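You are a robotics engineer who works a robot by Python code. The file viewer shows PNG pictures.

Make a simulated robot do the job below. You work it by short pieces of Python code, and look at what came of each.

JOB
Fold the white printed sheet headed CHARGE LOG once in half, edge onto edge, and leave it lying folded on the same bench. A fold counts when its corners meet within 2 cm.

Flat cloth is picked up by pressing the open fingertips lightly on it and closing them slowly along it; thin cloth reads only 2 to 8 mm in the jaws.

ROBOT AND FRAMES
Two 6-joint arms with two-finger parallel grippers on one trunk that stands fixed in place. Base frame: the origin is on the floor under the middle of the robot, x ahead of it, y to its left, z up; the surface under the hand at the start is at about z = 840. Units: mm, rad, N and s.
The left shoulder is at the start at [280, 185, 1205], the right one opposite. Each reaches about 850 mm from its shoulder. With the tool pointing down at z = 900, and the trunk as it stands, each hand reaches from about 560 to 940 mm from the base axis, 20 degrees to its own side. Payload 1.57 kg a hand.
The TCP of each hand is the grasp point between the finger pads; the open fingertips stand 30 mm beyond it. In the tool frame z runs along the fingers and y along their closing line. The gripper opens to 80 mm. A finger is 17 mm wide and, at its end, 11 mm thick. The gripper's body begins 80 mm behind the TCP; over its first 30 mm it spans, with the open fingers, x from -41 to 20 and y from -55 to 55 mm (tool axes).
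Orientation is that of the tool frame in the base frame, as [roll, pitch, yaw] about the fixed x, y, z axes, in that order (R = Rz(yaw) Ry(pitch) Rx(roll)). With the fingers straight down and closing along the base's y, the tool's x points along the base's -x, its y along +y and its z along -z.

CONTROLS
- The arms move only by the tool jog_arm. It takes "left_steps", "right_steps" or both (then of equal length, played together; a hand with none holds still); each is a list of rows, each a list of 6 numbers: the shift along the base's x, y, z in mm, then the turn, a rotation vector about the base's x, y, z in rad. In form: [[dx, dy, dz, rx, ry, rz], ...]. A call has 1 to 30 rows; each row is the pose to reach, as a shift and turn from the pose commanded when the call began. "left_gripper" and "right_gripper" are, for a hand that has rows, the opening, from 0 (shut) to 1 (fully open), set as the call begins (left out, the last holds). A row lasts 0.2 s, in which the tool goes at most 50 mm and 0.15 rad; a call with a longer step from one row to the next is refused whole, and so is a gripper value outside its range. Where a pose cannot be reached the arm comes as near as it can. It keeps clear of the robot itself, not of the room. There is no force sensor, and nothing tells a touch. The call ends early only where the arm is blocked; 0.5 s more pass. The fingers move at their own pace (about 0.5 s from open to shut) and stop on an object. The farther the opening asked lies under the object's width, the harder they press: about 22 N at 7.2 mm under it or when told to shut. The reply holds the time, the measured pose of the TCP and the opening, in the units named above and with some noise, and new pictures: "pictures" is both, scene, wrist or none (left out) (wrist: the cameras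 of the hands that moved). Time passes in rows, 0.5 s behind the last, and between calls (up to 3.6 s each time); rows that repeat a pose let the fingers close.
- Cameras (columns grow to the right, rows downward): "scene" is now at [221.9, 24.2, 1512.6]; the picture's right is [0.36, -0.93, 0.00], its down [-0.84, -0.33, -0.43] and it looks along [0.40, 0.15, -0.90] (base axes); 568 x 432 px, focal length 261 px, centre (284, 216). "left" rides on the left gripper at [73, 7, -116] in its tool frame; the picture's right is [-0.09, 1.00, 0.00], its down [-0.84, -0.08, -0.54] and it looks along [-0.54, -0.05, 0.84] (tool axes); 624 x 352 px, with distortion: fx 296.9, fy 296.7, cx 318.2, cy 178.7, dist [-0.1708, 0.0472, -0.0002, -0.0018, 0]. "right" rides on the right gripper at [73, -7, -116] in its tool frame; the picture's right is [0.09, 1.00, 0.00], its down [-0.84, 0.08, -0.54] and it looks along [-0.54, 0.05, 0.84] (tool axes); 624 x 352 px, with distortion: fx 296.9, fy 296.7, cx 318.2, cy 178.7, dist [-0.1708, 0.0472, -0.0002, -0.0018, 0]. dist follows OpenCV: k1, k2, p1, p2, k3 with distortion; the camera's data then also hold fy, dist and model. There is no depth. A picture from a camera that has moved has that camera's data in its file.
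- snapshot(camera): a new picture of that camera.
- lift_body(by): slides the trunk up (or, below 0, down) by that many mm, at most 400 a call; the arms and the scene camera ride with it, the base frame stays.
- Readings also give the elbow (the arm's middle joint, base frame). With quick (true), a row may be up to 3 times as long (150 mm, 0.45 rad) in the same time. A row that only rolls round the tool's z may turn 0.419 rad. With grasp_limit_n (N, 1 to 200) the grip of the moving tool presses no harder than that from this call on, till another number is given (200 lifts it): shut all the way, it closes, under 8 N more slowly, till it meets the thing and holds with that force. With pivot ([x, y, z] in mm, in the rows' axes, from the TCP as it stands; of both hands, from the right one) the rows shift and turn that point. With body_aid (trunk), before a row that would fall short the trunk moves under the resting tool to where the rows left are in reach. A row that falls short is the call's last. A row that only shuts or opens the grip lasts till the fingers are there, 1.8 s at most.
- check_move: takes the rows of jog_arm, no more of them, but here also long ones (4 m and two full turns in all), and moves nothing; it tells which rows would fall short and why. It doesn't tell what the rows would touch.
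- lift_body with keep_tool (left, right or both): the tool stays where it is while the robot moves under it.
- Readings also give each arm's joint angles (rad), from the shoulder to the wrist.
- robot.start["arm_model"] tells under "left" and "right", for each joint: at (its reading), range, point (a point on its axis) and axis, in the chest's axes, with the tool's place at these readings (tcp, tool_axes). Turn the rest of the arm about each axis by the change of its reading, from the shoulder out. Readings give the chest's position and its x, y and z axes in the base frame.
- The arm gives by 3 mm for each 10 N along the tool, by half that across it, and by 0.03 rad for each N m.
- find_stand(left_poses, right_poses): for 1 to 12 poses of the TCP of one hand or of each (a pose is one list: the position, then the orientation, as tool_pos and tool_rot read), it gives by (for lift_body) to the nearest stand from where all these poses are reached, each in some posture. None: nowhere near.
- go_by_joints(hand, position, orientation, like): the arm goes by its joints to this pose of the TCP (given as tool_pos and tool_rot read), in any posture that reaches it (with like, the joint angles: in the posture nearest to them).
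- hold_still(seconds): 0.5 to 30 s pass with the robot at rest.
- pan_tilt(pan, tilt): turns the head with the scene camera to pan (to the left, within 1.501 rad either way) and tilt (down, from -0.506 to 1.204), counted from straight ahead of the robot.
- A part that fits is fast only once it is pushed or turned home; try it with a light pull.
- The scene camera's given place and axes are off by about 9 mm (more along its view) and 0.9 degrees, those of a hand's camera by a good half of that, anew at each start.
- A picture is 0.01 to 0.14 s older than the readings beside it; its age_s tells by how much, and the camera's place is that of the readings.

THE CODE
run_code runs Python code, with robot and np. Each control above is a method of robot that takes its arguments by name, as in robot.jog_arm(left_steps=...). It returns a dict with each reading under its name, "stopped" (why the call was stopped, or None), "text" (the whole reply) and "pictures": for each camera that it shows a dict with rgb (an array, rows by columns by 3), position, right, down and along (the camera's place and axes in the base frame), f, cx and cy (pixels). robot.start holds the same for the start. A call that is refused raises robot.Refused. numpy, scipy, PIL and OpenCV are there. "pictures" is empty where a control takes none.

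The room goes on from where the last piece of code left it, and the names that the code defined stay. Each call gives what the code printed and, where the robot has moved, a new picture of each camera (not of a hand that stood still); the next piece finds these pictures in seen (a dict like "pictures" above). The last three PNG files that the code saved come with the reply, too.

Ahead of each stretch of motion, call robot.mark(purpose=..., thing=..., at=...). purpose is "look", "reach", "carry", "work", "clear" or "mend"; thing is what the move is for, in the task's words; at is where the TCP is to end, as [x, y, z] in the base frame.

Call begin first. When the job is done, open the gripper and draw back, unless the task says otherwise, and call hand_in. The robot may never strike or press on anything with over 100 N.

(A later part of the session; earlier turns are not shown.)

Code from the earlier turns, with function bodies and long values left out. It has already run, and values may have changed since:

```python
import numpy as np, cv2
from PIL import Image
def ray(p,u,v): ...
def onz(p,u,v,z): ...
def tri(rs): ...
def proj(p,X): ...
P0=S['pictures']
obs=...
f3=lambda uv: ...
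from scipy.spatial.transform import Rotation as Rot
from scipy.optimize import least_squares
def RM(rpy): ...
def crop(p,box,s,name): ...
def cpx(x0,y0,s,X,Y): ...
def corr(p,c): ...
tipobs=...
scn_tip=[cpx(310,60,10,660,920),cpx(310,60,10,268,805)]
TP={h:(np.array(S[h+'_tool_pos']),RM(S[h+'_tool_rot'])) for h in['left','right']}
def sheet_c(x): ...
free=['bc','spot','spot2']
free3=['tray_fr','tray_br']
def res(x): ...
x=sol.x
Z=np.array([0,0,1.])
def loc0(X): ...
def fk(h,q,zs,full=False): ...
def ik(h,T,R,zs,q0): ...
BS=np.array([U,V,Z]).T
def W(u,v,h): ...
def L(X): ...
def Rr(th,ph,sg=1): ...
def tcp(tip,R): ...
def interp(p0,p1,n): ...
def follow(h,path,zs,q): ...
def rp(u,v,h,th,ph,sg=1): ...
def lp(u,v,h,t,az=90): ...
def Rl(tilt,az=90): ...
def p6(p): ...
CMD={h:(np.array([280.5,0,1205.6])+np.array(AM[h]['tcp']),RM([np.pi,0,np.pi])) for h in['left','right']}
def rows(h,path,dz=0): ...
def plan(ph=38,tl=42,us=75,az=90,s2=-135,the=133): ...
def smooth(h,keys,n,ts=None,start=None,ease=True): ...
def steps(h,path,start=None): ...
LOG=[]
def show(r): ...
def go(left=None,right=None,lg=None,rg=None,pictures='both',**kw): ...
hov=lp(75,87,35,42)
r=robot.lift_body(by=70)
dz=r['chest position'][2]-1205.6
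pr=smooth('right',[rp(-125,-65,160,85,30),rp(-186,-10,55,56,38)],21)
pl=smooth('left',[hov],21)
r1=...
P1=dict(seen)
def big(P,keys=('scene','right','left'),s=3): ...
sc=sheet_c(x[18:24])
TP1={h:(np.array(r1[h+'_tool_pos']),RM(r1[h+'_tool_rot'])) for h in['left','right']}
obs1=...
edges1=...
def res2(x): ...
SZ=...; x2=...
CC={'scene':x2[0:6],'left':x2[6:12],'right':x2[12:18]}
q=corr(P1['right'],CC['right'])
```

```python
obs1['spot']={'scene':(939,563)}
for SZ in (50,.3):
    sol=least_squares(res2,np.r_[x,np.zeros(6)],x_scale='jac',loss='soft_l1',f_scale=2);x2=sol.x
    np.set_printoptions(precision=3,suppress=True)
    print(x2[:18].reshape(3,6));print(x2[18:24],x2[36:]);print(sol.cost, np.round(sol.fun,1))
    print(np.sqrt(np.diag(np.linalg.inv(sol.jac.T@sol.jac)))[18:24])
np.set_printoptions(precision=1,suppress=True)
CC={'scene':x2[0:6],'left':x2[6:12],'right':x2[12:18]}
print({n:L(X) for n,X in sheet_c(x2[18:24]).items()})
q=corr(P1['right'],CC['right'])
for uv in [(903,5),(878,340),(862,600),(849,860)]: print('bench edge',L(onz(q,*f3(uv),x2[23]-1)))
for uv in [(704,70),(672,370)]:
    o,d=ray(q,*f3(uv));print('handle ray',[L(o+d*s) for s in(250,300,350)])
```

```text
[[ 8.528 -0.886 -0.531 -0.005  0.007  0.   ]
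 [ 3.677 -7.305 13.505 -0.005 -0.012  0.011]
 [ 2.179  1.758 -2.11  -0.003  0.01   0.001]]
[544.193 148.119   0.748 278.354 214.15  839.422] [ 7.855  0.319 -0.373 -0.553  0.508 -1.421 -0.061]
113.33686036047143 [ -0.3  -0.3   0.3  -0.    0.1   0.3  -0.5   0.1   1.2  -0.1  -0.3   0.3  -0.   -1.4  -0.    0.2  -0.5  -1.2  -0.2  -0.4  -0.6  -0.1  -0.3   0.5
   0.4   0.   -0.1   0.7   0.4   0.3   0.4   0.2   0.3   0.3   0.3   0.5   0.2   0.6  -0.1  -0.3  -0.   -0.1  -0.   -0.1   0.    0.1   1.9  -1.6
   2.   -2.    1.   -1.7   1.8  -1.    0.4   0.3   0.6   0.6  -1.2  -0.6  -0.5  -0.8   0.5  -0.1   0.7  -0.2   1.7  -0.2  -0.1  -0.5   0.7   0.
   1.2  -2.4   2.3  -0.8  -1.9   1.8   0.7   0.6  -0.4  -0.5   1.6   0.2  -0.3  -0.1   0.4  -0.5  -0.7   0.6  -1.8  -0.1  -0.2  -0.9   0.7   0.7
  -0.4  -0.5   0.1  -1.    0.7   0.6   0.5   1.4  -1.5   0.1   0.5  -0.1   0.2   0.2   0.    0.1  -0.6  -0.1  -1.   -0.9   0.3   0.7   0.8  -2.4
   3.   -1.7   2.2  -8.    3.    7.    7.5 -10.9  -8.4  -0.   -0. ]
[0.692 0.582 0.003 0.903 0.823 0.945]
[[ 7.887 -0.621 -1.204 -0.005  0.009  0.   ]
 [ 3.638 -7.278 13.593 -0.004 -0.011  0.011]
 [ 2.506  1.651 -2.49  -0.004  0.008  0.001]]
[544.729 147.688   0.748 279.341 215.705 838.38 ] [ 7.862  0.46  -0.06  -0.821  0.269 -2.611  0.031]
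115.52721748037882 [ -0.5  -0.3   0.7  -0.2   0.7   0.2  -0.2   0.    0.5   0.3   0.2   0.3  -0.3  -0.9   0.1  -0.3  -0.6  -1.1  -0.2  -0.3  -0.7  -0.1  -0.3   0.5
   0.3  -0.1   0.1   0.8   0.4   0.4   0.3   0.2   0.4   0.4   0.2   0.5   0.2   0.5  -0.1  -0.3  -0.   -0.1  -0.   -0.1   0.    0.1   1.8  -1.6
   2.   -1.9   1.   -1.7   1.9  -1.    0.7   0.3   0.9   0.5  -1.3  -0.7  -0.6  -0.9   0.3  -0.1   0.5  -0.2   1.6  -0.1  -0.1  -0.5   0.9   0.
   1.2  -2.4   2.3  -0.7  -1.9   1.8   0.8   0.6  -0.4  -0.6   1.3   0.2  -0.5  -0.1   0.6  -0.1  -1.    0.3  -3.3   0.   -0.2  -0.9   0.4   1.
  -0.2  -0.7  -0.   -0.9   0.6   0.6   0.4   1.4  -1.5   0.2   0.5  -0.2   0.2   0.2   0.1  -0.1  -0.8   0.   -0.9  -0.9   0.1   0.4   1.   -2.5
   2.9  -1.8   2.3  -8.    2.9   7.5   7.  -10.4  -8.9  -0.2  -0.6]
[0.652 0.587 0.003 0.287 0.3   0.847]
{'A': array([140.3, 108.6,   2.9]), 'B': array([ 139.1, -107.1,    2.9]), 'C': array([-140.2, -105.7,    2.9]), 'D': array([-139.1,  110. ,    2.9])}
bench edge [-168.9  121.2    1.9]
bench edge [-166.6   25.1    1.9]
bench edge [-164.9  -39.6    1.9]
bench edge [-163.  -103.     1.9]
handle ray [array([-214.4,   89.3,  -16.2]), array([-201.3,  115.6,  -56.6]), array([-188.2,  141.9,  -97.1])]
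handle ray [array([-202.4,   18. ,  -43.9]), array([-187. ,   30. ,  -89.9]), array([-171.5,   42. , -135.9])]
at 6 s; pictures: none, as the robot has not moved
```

```python
def res3(x):
    C={'scene':x[0:6],'left':x[6:12],'right':x[12:18]}
    pts=sheet_c(x[18:24]); z=x[23];hw=x[36];g=x[43];tz=x[44]
    for i,n in enumerate(free): pts[n]=np.array([x[24+2*i],x[25+2*i],z-1])
    for i,n in enumerate(free3): pts[n]=x[30+3*i:33+3*i]
    r=[]
    Q={k:corr(P0[k],C[k]) for k in C}
    Q['left']['position']=Q['left']['position']+x[45:48];Q['right']['position']=Q['right']['position']+x[48:51]
    r+=list(x[45:51]/.9)
    for n,X in pts.items():
        for c,uv in obs[n].items(): r+=list((proj(Q[c],X)[0]-f3(uv))/(0.6 if n not in free3 else 2.5))
    tp=np.array([[sx*hw,sy*(40+g),tz] for sy in(-1,1) for sx in(1,-1)])
    for h,d in(('left',x[45:48]),('right',x[48:51])):
        T,R=TP[h]; r+=list(((proj(Q[h],T+d+tp@R.T)-tipobs[h])/0.7).ravel())
    T,R=TP['right']; r+=list(((proj(Q['scene'],T+x[48:51]+tp[[0,2]]@R.T)-scn_tip)/1.0).ravel())
    r+=list(C['scene']/[5,5,9,.01,.01,.01])
    for h in['left','right']: r+=list(C[h]/[3,3,6,.006,.006,.006])
    r+=[(z-841)/5,(hw-8)/1,g/3,(tz-30)/2]
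    Q={k:corr(P1[k],C[k]) for k in C}
    dl,dr=x[37:40],x[40:43]
    Q['left']['position']=Q['left']['position']+dl;Q['right']['position']=Q['right']['position']+dr
    r+=list(dl/.9)+list(dr/.9)
    for n,o in obs1.items():
        for c,uv in o.items(): r+=list((proj(Q[c],pts[n])[0]-f3(uv))/0.6)
    for c,e,l in edges1:
        a,b=pts[e[0]],pts[e[1]]
        for uv in l:
            o,d=ray(Q[c],*f3(uv));n=np.cross(a-o,b-o);r.append(297*(n@d)/np.linalg.norm(n)/0.7)
    T,R=TP1['left'];T=T+dl
    tp=np.array([[hw,-25-g,tz],[-hw,-25-g,tz],[hw,25+g,tz]])
    r+=list(((proj(Q['left'],T+tp@R.T)-[f3(a) for a in[(788,445),(805,525),(1099,416)]])/0.7).ravel())
    tp=np.array([[-hw,-25-g,tz],[hw,-25-g,tz]])
    r+=list(((proj(Q['right'],T+tp@R.T)-[f3(a) for a in[(1440,338),(1470,364)]])/1.0).ravel())
    r+=[(x[21]-279.4)/SZ,(x[22]-215.9)/SZ]
    return np.array(r)
for SZ in (50,.3):
    sol=least_squares(res3,np.r_[x,np.zeros(6),0,30,np.zeros(6)],x_scale='jac',loss='soft_l1',f_scale=2);x2=sol.x
    np.set_printoptions(precision=3,suppress=True)
    print(x2[:18].reshape(3,6));print(x2[18:24],x2[36:]);print(sol.cost, np.round(sol.fun,1))
    print(np.sqrt(np.diag(np.linalg.inv(sol.jac.T@sol.jac)))[18:24])
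np.set_printoptions(precision=1,suppress=True)
CC={'scene':x2[0:6],'left':x2[6:12],'right':x2[12:18]}
print({n:L(X) for n,X in sheet_c(x2[18:24]).items()})
q=corr(P1['right'],CC['right'])
for uv in [(903,5),(878,340),(862,600),(849,860)]: print('bench edge',L(onz(q,*f3(uv),x2[23]-1)))
```

```text
[[ 6.376 -1.157 -2.042 -0.005  0.009 -0.001]
 [ 3.533 -6.359 12.07  -0.003 -0.011  0.01 ]
 [ 2.804  2.312 -3.956 -0.004  0.006 -0.001]]
[543.914 148.135   0.751 279.227 214.391 840.21 ] [ 8.018  0.664 -0.625 -0.559  0.049 -0.688  0.029  0.297 28.758 -0.327  0.154  0.237 -0.45   1.695  0.264]
58.03178992369206 [-0.4  0.2  0.3 -0.5  1.9  0.3 -0.2 -0.4  0.1  0.1  0.3  0.3 -0.4  0.   0.8  0.1  0.2  0.4 -0.1 -1.4 -0.1  0.  -0.5 -1.  -0.1 -0.3 -0.6 -0.2 -0.3
  0.5  0.2 -0.1  0.2  0.7  0.4  0.3  0.3  0.1  0.5  0.3  0.2  0.5  0.2  0.5 -0.1 -0.3 -0.  -0.1 -0.  -0.1  0.   0.1  1.3 -2.1  1.6 -1.7  1.6 -2.
  2.3 -0.5  0.2 -0.1  0.5  0.7 -0.8 -0.5 -0.2 -0.1  0.3 -0.   0.3 -0.3  1.3 -0.2 -0.2 -0.5  0.9 -0.1  1.2 -2.1  2.  -0.5 -1.8  1.6  0.9  0.8 -0.7
 -0.6  1.  -0.2 -0.2  0.   0.1 -0.6  0.7 -0.7 -0.6  0.1 -0.8  0.  -0.  -0.6  0.4  0.5 -0.4 -0.6  0.  -0.8  0.6  0.6  0.4  1.3 -1.6 -0.1  0.2 -0.4
  0.2  0.3  0.3 -0.3 -0.9  0.7 -0.3 -0.4  0.1  0.3  0.7 -3.1  2.5 -2.3  2.5 -7.3  2.6 -0.2  0.4 -2.1 -0.9 -0.  -0. ]
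[0.756 0.688 0.003 1.082 0.957 1.171]
[[ 5.961 -1.09  -3.456 -0.005  0.01  -0.001]
 [ 3.577 -6.298 11.412 -0.004 -0.011  0.01 ]
 [ 3.073  2.593 -5.092 -0.004  0.005 -0.001]]
[544.116 147.9     0.75  279.449 215.735 840.203] [ 8.05   0.713 -0.592 -0.804 -0.069 -0.876  0.164  0.464 28.456 -0.416  0.436  0.178 -0.269  1.341  0.381]
59.31635100127311 [-0.5  0.5  0.2 -0.3  1.5  0.4 -0.5 -0.4  0.5 -0.1  0.5 -0.  -0.2  0.   0.3  0.3  0.3  0.2 -0.1 -0.9  0.1 -0.2 -0.5 -0.9 -0.  -0.2 -0.8 -0.2 -0.3
  0.5  0.1 -0.   0.2  0.7  0.4  0.4  0.3  0.1  0.5  0.4  0.2  0.5  0.2  0.5 -0.1 -0.4 -0.  -0.1 -0.  -0.1 -0.   0.   1.1 -2.   1.4 -1.6  1.7 -2.1
  2.5 -0.6  0.3 -0.1  0.6  0.7 -0.9 -0.6 -0.3 -0.2  0.3 -0.   0.1 -0.3  1.2 -0.2 -0.4 -0.5  1.  -0.1  1.2 -2.1  1.9 -0.7 -1.8  1.7  1.   0.9 -0.8
 -0.6  0.8 -0.2 -0.2  0.1  0.2 -0.8  0.8 -0.7 -0.9 -0.1 -1.   0.2  0.2 -0.7  0.3  0.6 -0.2 -0.7  0.  -0.8  0.5  0.6  0.4  1.3 -1.6 -0.1  0.2 -0.4
  0.2  0.2  0.3 -0.4 -1.   0.7 -0.4 -0.5 -0.1  0.1  1.  -3.4  2.6 -2.5  2.6 -7.   2.5 -0.3  0.2 -2.3 -1.   0.2 -0.6]
[0.754 0.657 0.003 0.288 0.297 1.196]
{'A': array([139.9, 109.3,   4.7]), 'B': array([ 139. , -106.4,    4.7]), 'C': array([-140.4, -105.3,    4.7]), 'D': array([-139.6,  110.4,    4.7])}
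bench edge [-170.7  120.     3.7]
bench edge [-168.1   24.     3.7]
bench edge [-166.2  -40.8    3.7]
bench edge [-164.1 -104.3    3.7]
at 6 s; pictures: none, as the robot has not moved
```

```python
def camT(h,n=12):
    ps=[robot.snapshot(camera=h)['pictures'][h] for i in range(n)]
    pos=np.array([p['position'] for p in ps])
    return pos.mean(0),pos.std(0),ps
def camerr(h,n=12):
    m,s,ps=camT(h,n)
    T,R=CMD[h];off=np.array([73,7 if h=='left' else -7,-116.])
    return BS.T@(m-(T+R@off)),s,ps
np.set_printoptions(precision=2,suppress=True)
e0,s,_=camerr('left');print(e0,s)
e0r,s,_=camerr('right');print(e0r,s)
tgt=lp(75,87,7,42)
robot.mark(purpose='reach',thing='white printed sheet headed CHARGE LOG',at=[float(a) for a in tgt[0]])
r2=go(left=[lp(75,87,h,42) for h in(26,18,12,9,7)])
e,s,_=camerr('left');print(e-e0,s)
```

```text
[-0.1  -0.94  1.55] [0. 0. 0.]
[ 0.93  1.8  -1.03] [0. 0. 0.]
t 7.3 stopped None chest [279.6, 0.4, 1274.8]
left tip [76.   86.04 10.55] err [ 0.99 -0.8   3.41] rot err mrad [-6.96  0.43  0.87] open 50.0 q [0.953, 1.333, 0.0, 2.206, 1.815, 0.749, -0.593]
right tip [-186.52   -8.14   53.73] err [-0.56  1.86 -1.3 ] rot err mrad [-0.6  -2.75  0.43] open 80.0 q [-0.038, 1.401, 0.0, 2.475, 2.044, 1.012, -1.742]
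[0.11 1.14 3.3 ] [0. 0. 0.]
at 7 s; pictures: scene, left
```

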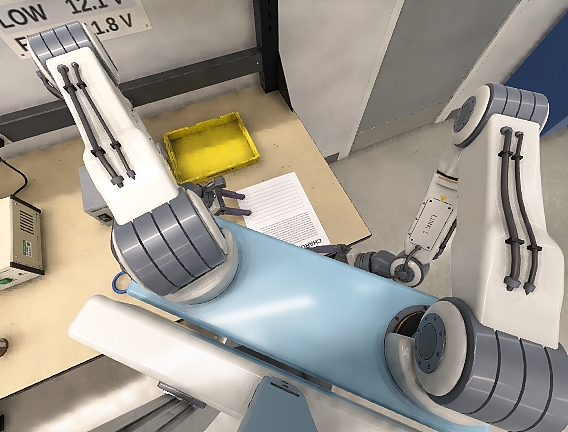

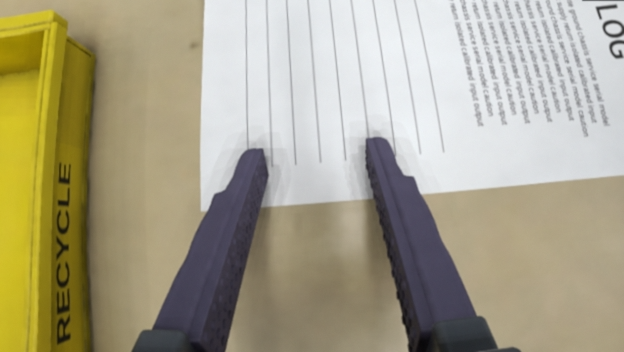

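```python
P2=dict(seen)
HL=8.7
tgt=lp(75-67,87,HL,42)
robot.mark(purpose='work',thing='white printed sheet headed CHARGE LOG: slide its heading edge over the bench edge',at=[float(a) for a in tgt[0]])
r3=go(left=[lp(75-s,87,HL,42) for s in(2,7,13,19,24)])
P3=dict(r3['pictures']);P3['right']=robot.snapshot(camera='right')['pictures']['right']
```

```text
t 8.7 stopped None chest [279.8, 0.5, 1274.5]
left tip [52.29 86.82 10.97] err [1.34 0.   2.11] rot err mrad [-7.96  1.91 -0.48] open 50.0 q [0.976, 1.358, 0.0, 2.267, 1.885, 0.764, -0.714]
right tip [-186.37   -8.28   53.73] err [-0.42  1.73 -1.3 ] rot err mrad [-0.6  -2.75  0.43] open 80.0 q [-0.038, 1.4, 0.0, 2.477, 2.044, 1.012, -1.742]
at 9 s; pictures: scene, left
```

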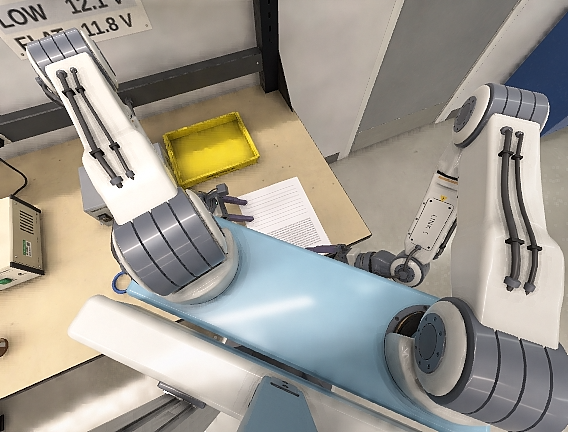

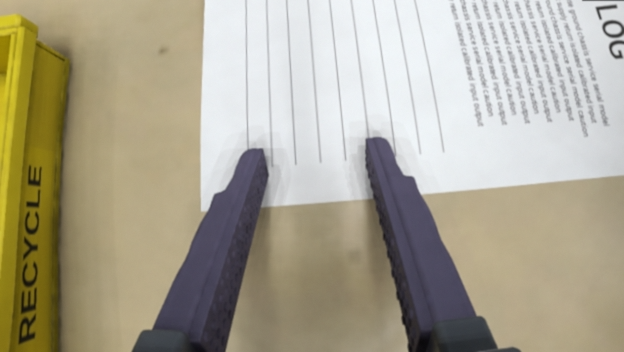

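```python
r4=go(left=[lp(75-s,87,HL,42) for s in(28,36,46,56,64,68)])
P4=dict(r4['pictures']);P4['right']=robot.snapshot(camera='right')['pictures']['right']
big(P4,('right',))
```

```text
t 10.3 stopped None chest [279.8, 0.5, 1274.5]
left tip [ 8.09 86.26 10.71] err [ 1.   -0.63  1.91] rot err mrad [-4.96 -0.45  3.66] open 50.0 q [1.025, 1.421, 0.0, 2.372, 2.011, 0.801, -0.953]
right tip [-186.3    -8.21   53.73] err [-0.35  1.8  -1.3 ] rot err mrad [-0.6  -2.75  0.43] open 80.0 q [-0.038, 1.4, 0.0, 2.477, 2.044, 1.012, -1.742]
at 10 s; pictures: scene, left, right.png
```

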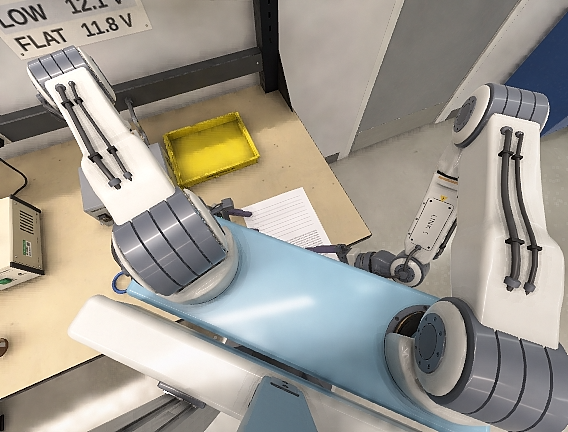

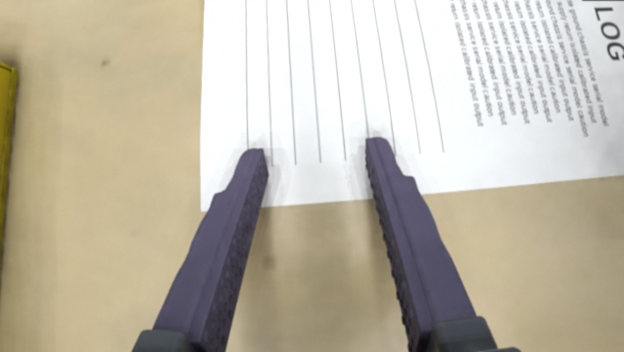

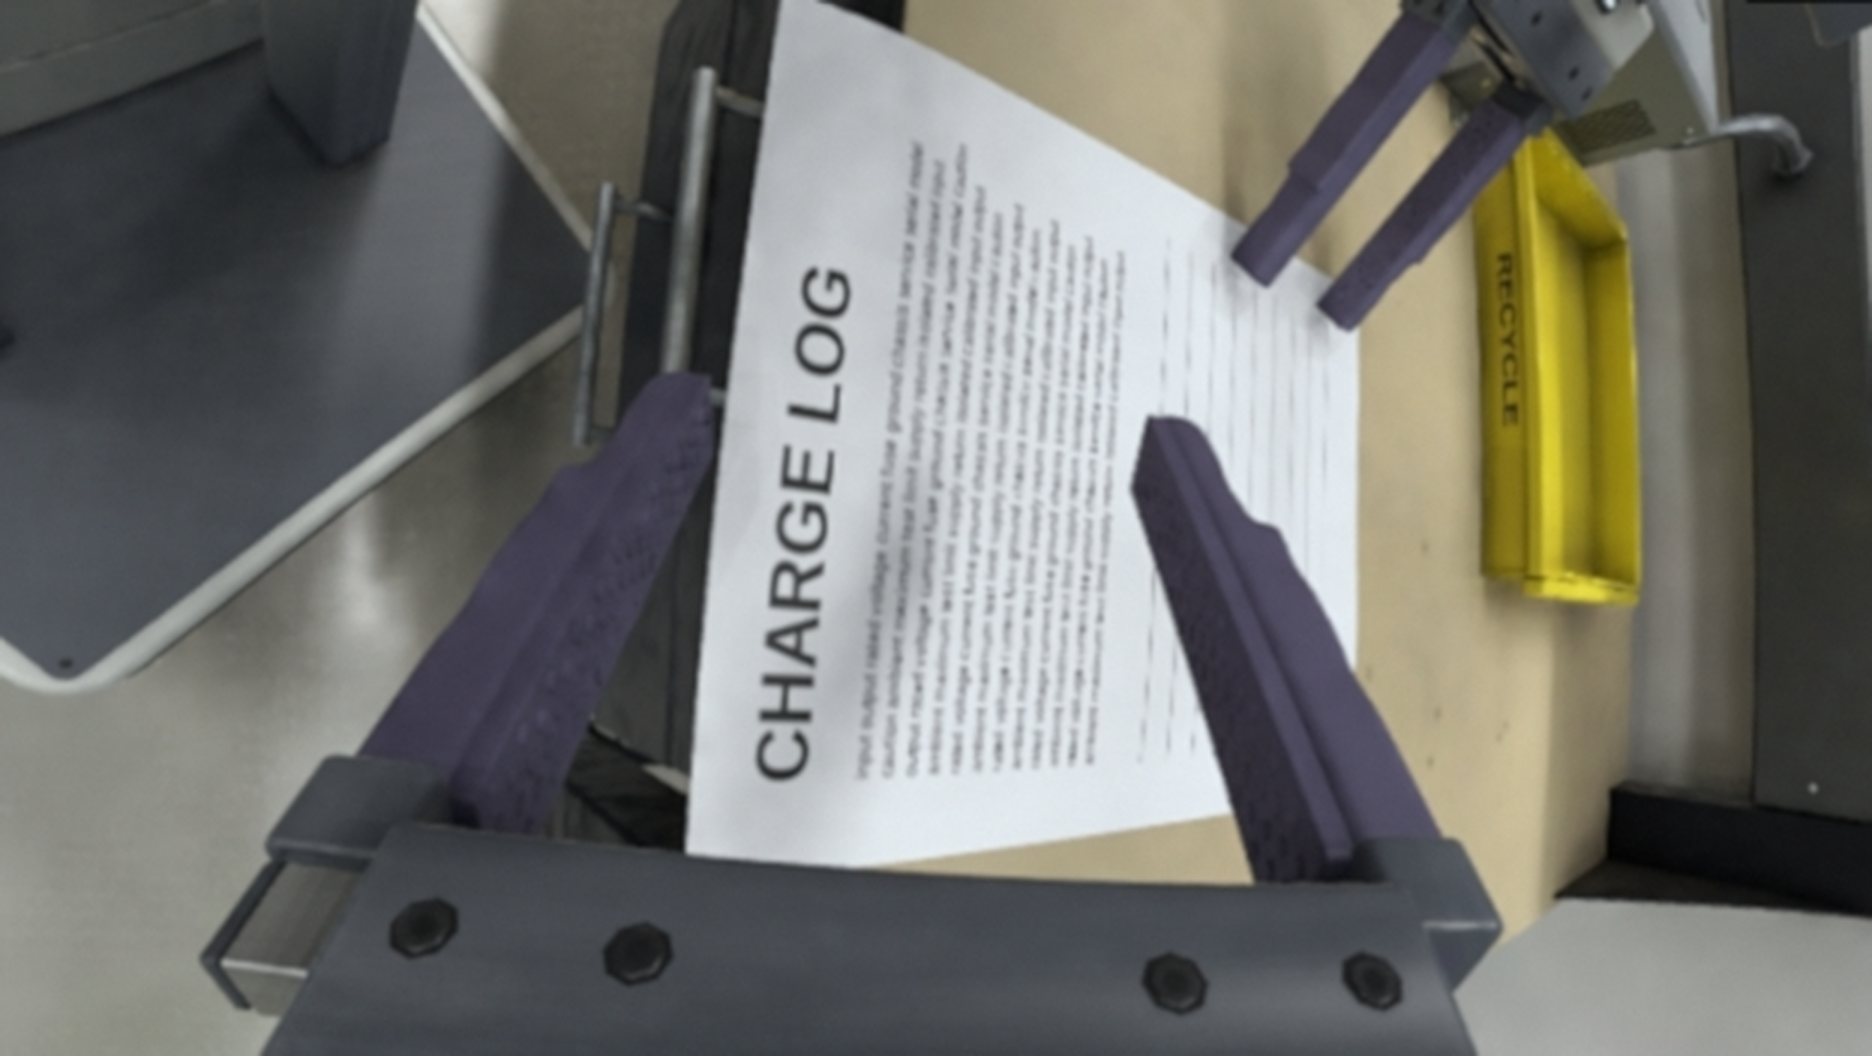

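```python
ZT=840.3;HL=3.9
q=corr(P4['right'],CC['right'])
for uv in [(780,5),(728,390),(700,680),(686,850)]: print('edge',L(onz(q,*f3(uv),ZT)),L(onz(q,*f3(uv),ZT-4)))
PH=38
keys=[rp(-187,2,28,50,PH),rp(-181,8,10,46,PH),rp(-163,10,9,45,PH),rp(-163,10,19,45,PH),rp(-165,10,29,45,PH)]
pr=smooth('right',keys,10)
for T,R in pr:
    sg=1 if R[2,1]<0 else -1
    print(L(T+30*R[:,2]),'lower tip',L(T+R@[0,40*sg,30]))
print(steps('right',pr))
robot.mark(purpose='reach',thing='heading edge of the white printed sheet',at=[float(a) for a in keys[-1][0]])
r5=go(right=pr)
P5=dict(r5['pictures']);P5['left']=robot.snapshot(camera='left')['pictures']['left']
big(P5,('right','left'),2)
```

```text
edge [-208.3   100.91    0.  ] [-206.68  104.05   -4.  ]
edge [-208.59    2.53    0.  ] [-206.99    3.53   -4.  ]
edge [-208.49  -61.39    0.  ] [-206.88  -61.78   -4.  ]
edge [-208.78  -98.44    0.  ] [-207.17  -99.63   -4.  ]
[-186.94   -7.72   46.83] lower tip [-219.7    -7.72   23.89]
[-187.85   -4.65   42.06] lower tip [-220.06   -4.65   18.34]
[-188.18   -1.3    36.1 ] lower tip [-219.72   -1.3    11.49]
[-187.31    1.61   29.23] lower tip [-218.08    1.61    3.68]
[-185.27    3.81   20.38] lower tip [-215.18    3.81   -6.19]
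[-182.64    6.4    11.76] lower tip [-211.7     6.4   -15.73]
[-174.89    9.35    9.44] lower tip [-203.43    9.35  -18.59]
[-163.   10.    9.] lower tip [-191.28   10.    -19.28]
[-163.08   10.     20.64] lower tip [-191.36   10.     -7.64]
[-165.   10.   29.] lower tip [-193.28   10.      0.72]
(np.float64(11.778269322870464), 0.033370487007133465)
t 12.8 stopped None chest [279.8, 0.5, 1274.5]
left tip [ 7.73 86.17  5.91] err [ 0.65 -0.72  1.91] rot err mrad [-4.96 -0.45  3.66] open 50.0 q [1.025, 1.422, 0.0, 2.372, 2.012, 0.801, -0.953]
right tip [-163.95   11.6    29.05] err [1.11 1.58 0.08] rot err mrad [-0.28  1.71  1.74] open 80.0 q [-0.112, 1.569, 0.0, 2.374, 2.073, 1.23, -1.88]
at 13 s; pictures: scene, right, right.png, left.png
```

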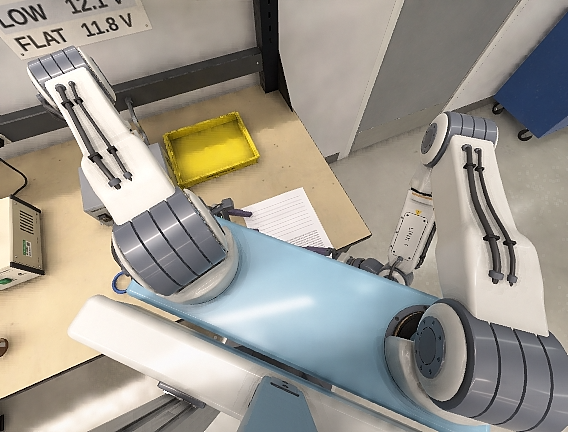

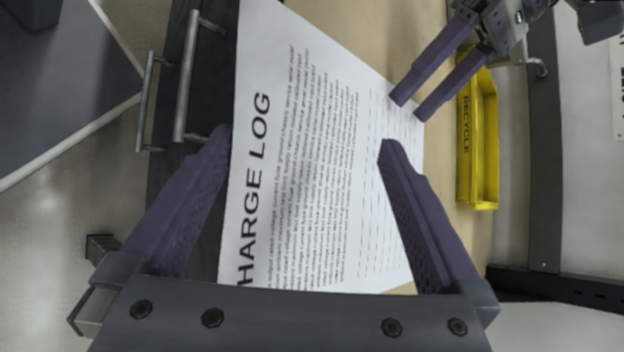

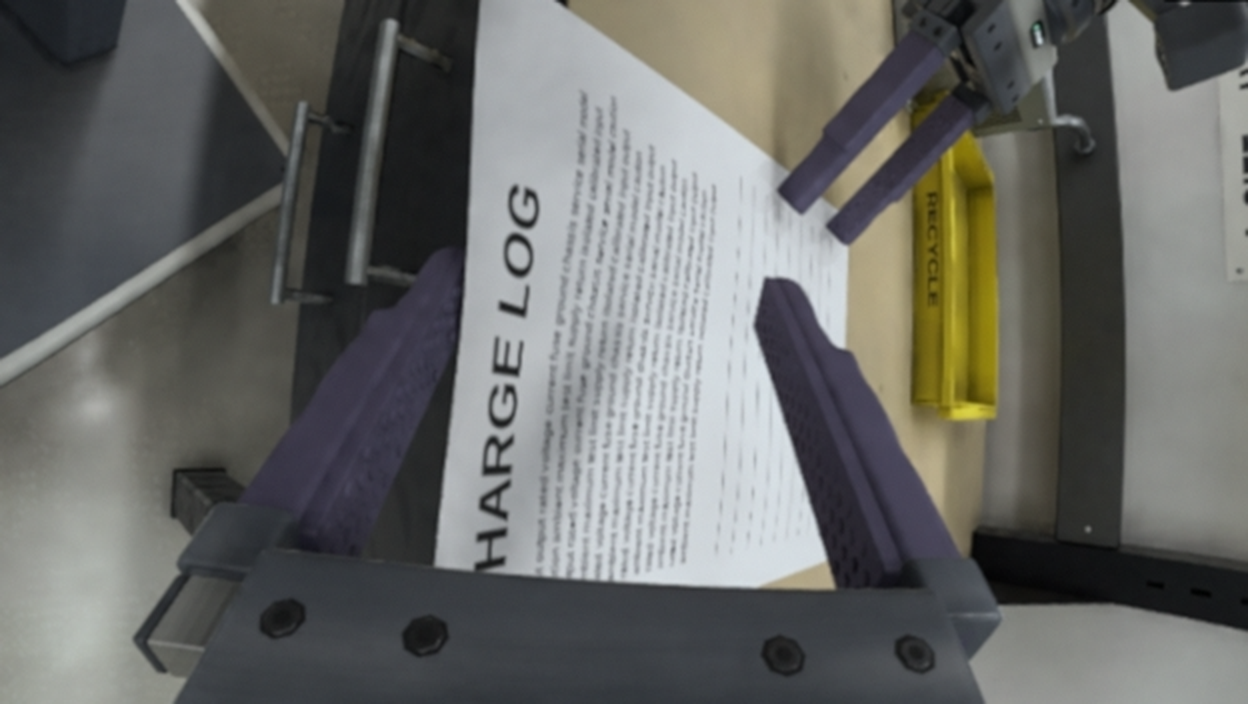

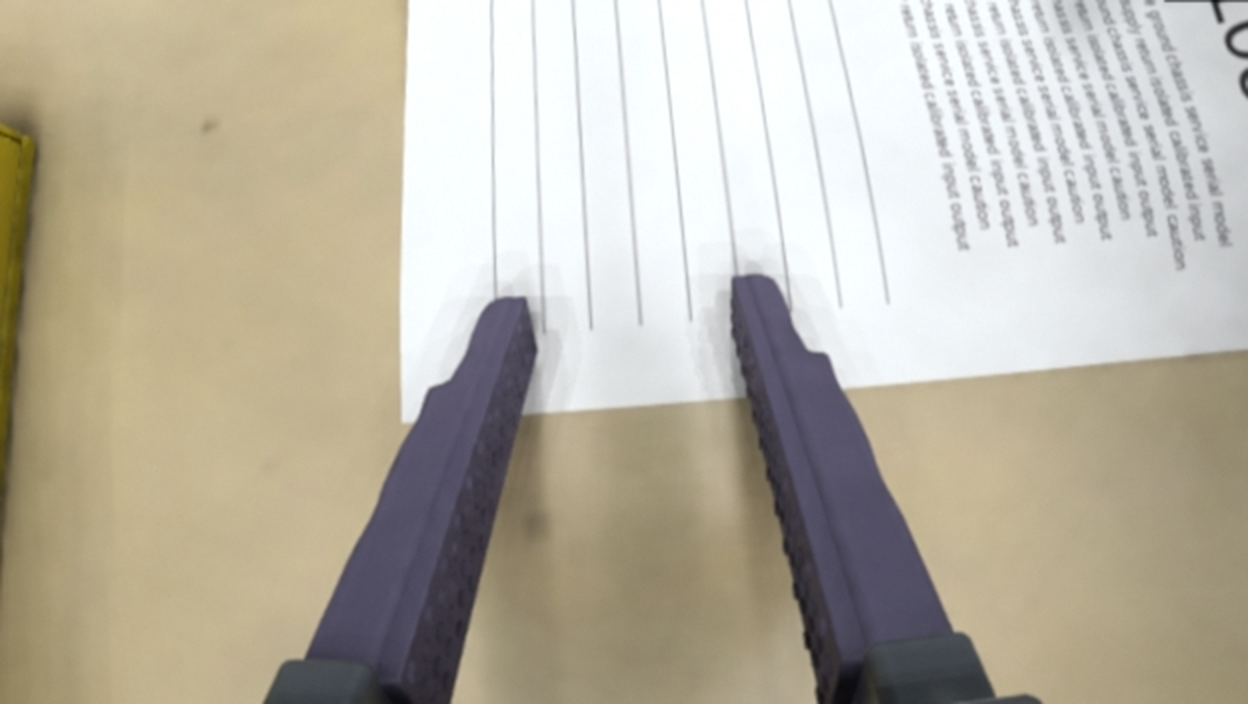

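```python
pr=[rp(-168,10,29,45,PH),rp(-171,10,30,45,PH),rp(-173,10,31,45,PH),rp(-174,10,32,45,PH),rp(-174,10,33,45,PH)]
robot.mark(purpose='reach',thing='heading edge of the white printed sheet',at=[float(a) for a in pr[-1][0]])
r6=go(right=pr,rg=0,grasp_limit_n=18)
P6=dict(r6['pictures']);P6['left']=robot.snapshot(camera='left')['pictures']['left']
big(P6,('right','left'),2)
```

```text
t 14.4 stopped None chest [279.8, 0.5, 1274.5]
left tip [ 7.73 86.17  5.91] err [ 0.65 -0.72  1.91] rot err mrad [-4.96 -0.45  3.66] open 50.0 q [1.025, 1.422, 0.0, 2.372, 2.012, 0.801, -0.953]
right tip [-173.91    9.55   32.43] err [ 0.13 -0.44 -0.52] rot err mrad [-2.03  0.75  1.74] open 23.2 q [-0.061, 1.58, 0.0, 2.4, 2.056, 1.215, -1.934]
at 15 s; pictures: scene, right, right.png, left.png
```

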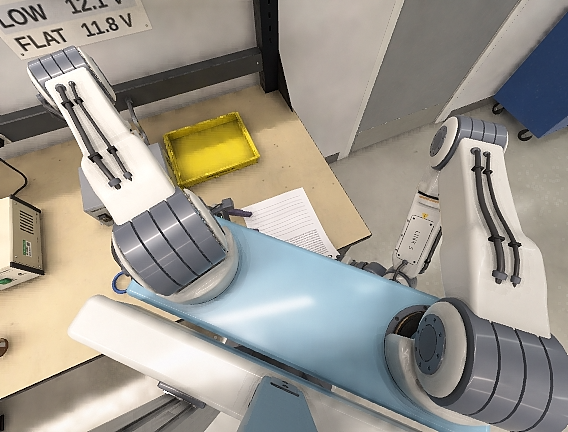

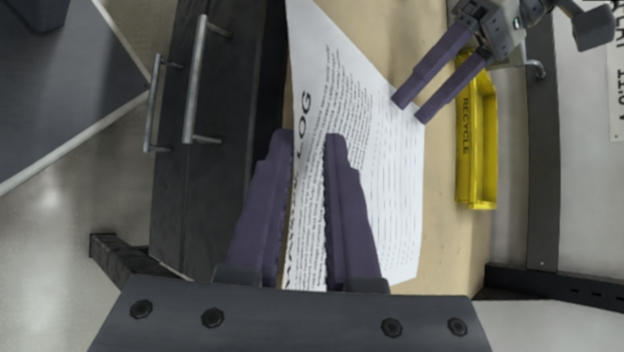

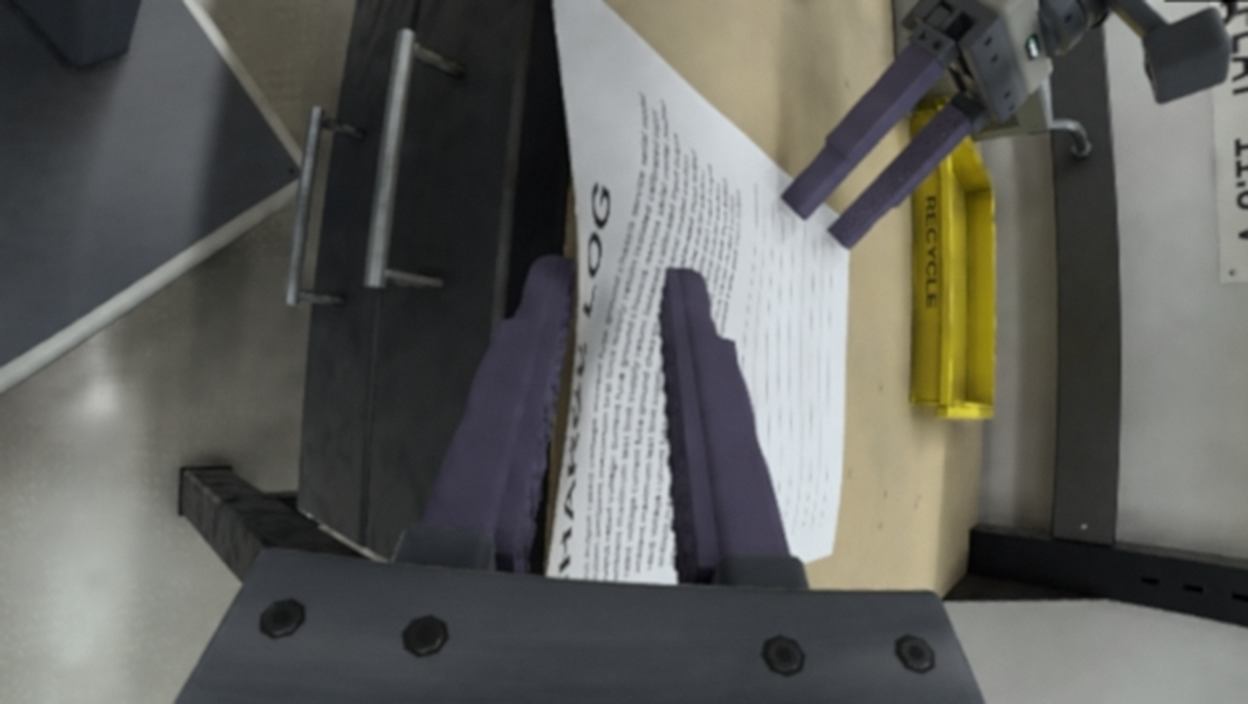

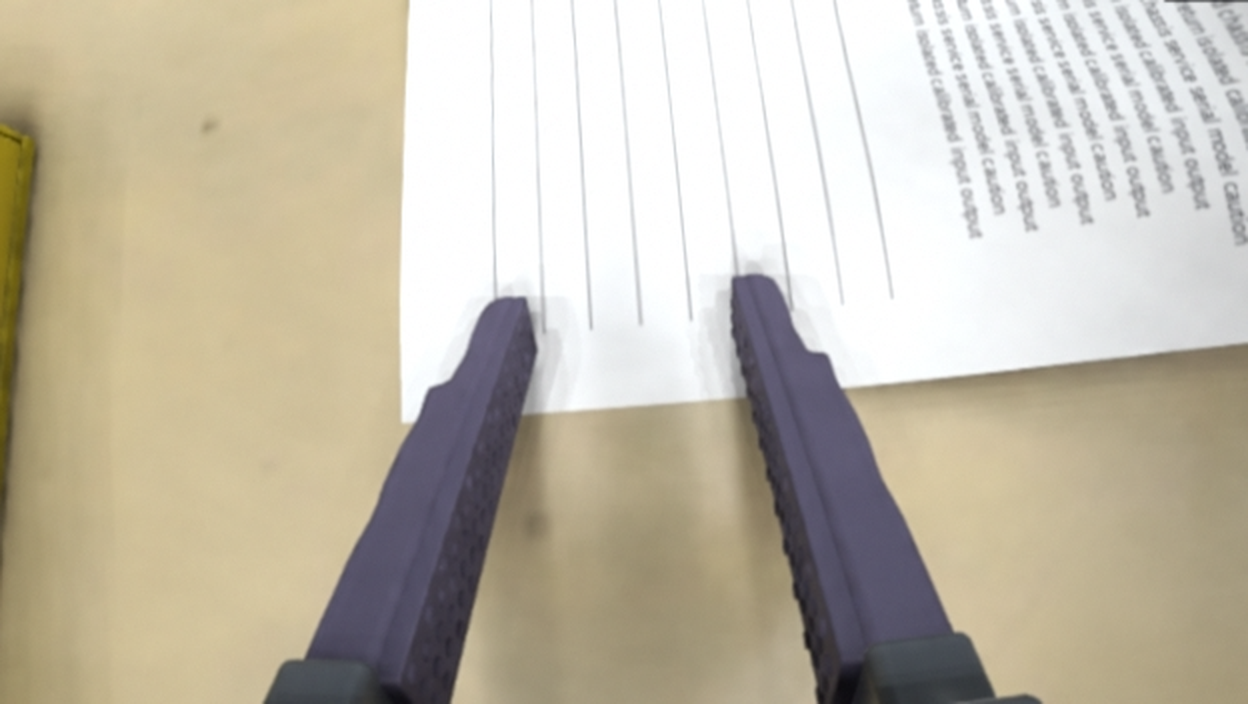

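```python
def snaps(keys=('scene','right','left')): return {k:robot.snapshot(camera=k)['pictures'][k] for k in keys}
P7=snaps()
big(P7,('right','left'),2)
```

```text
at 15 s; pictures: right.png, left.png
```

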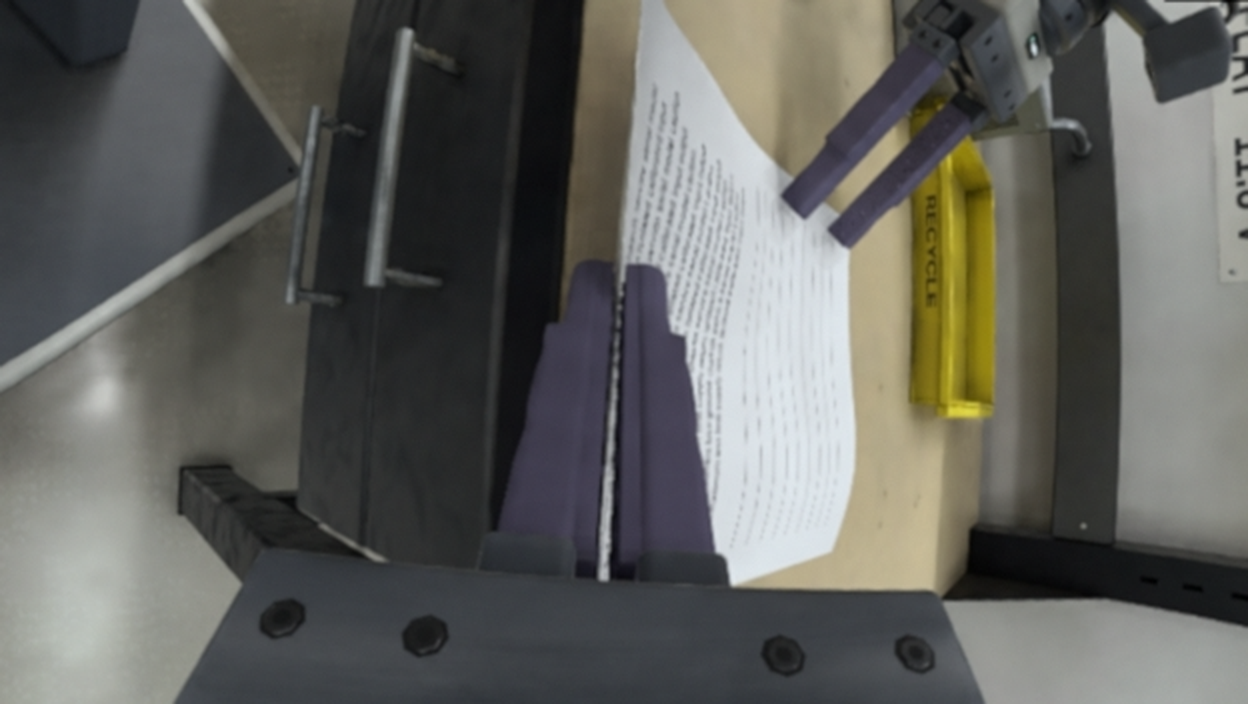

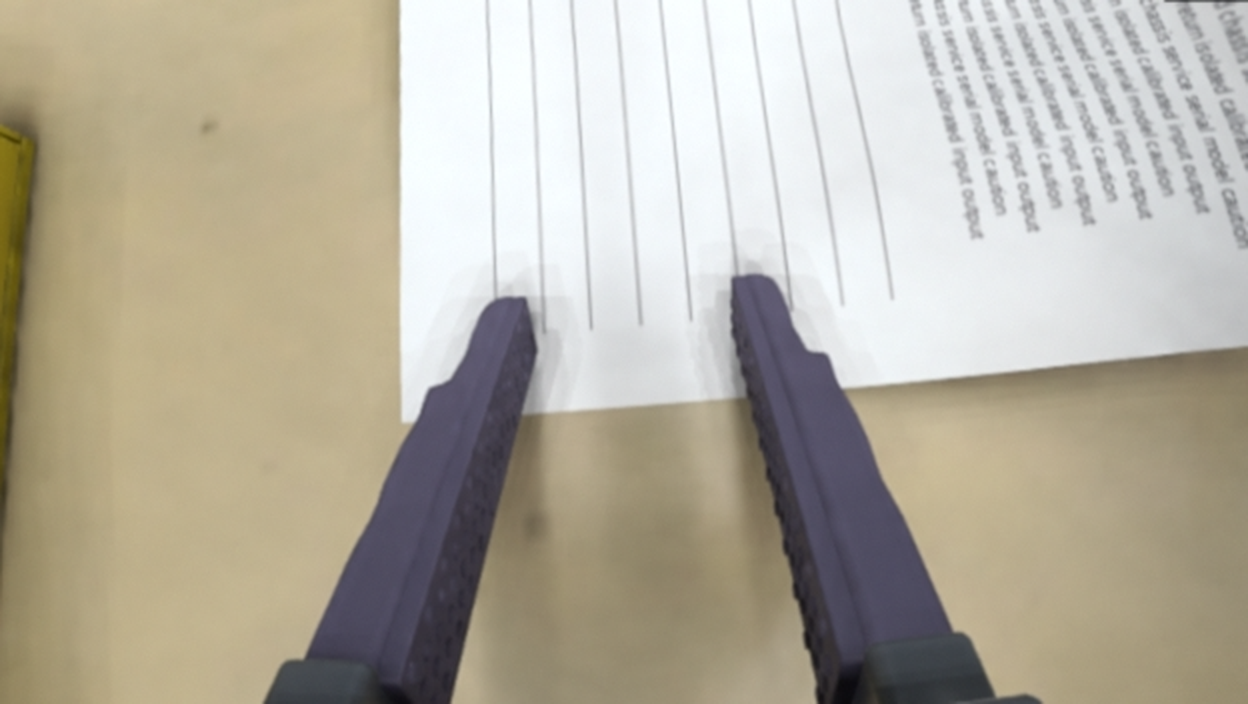

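```python
F=[(-74,-93.5,62,60),(-92,-61.5,95,90),(-112,-22,111,119),(-126,12,110,131),(-133,55,88,133),(-133,88,58,133),(-133,101,38,133)]
rk=[rp(s+us,10,h,th,PH) for s,us,h,th in F]
lk=[lp(75+s,87,HL,42) for s,us,h,th in F]
ks=[CMD['right']]+rk
d=np.array([np.linalg.norm(a[0]-b[0])+200*Rot.from_matrix(a[1]@b[1].T).magnitude() for a,b in zip(ks,ks[1:])]);ts=np.r_[0,np.cumsum(d)]/d.sum()
pr=smooth('right',rk,24,ts=ts);pl=smooth('left',lk,24,ts=ts)
for a,b in zip(pr,pl): 
    tr,tl=L(a[0]+30*a[1][:,2]),L(b[0]+30*b[1][:,2]);print(tr,tl,'chord',round(float(np.hypot(tr[0]-(tl[0]-30),tr[2]))))
print(steps('right',pr),steps('left',pl))
robot.mark(purpose='work',thing='fold the white printed sheet: heading edge onto the far edge',at=[float(a) for a in rk[-1][0]])
r8=go(pl,pr)
if r8: P8=dict(r8['pictures']);big(P8,s=2)
```

```text
[-173.1    10.     37.87] [ 6.31 87.    3.9 ] chord 154
[-171.99   10.     43.57] [ 5.38 87.    3.9 ] chord 154
[-170.66   10.     49.82] [ 4.17 87.    3.9 ] chord 153
[-169.11   10.     56.29] [ 2.66 87.    3.9 ] chord 153
[-167.34   10.     62.52] [ 0.83 87.    3.9 ] chord 152
[-165.36   10.     68.75] [-1.45 87.    3.9 ] chord 151
[-163.18   10.     75.17] [-4.25 87.    3.9 ] chord 149
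[-160.78   10.     81.51] [-7.5 87.   3.9] chord 148
[-158.14   10.     87.45] [-11.08  87.     3.9 ] chord 146
[-155.24   10.     92.6 ] [-14.87  87.     3.9 ] chord 144
[-152.08   10.     96.79] [-18.7  87.    3.9] chord 142
[-148.79   10.    100.98] [-22.62  87.     3.9 ] chord 139
[-145.13   10.    105.02] [-26.71  87.     3.9 ] chord 137
[-140.81   10.    108.41] [-31.04  87.     3.9 ] chord 135
[-135.58   10.    110.65] [-35.7  87.    3.9] chord 131
[-129.51   10.    111.52] [-41.09  87.     3.9 ] chord 126
[-121.98   10.    111.23] [-47.13  87.     3.9 ] chord 120
[-111.09   10.    109.15] [-51.97  87.     3.9 ] chord 113
[-94.17  10.    99.54] [-56.25  87.     3.9 ] chord 100
[-76.84  10.    87.14] [-58.   87.    3.9] chord 88
[-61.24  10.    74.54] [-58.   87.    3.9] chord 79
[-48.07  10.    61.58] [-58.   87.    3.9] chord 73
[-38.66  10.    49.31] [-58.   87.    3.9] chord 70
[-32.  10.  38.] [-58.   87.    3.9] chord 68
(np.float64(21.47821161029012), 0.11207060815050902) (np.float64(6.0317943693493605), 1.3836640039144025e-16)
t 20.9 stopped None chest [279.9, 0.6, 1274.4]
left tip [-58.51  86.05   6.27] err [-0.64 -0.78  2.21] rot err mrad [-7.96 -0.46  5.66] open 49.3 q [1.175, 1.567, 0.0, 2.494, 2.171, 0.845, -1.34]
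right tip [-32.83  12.5   38.81] err [-0.77  2.56  0.81] rot err mrad [-0.77  0.82  2.42] open 1.6 q [-0.593, 1.578, 0.0, 0.916, 0.55, 1.491, 1.384]
at 21 s; pictures: scene, right, left, scene.png, right.png, left.png
```

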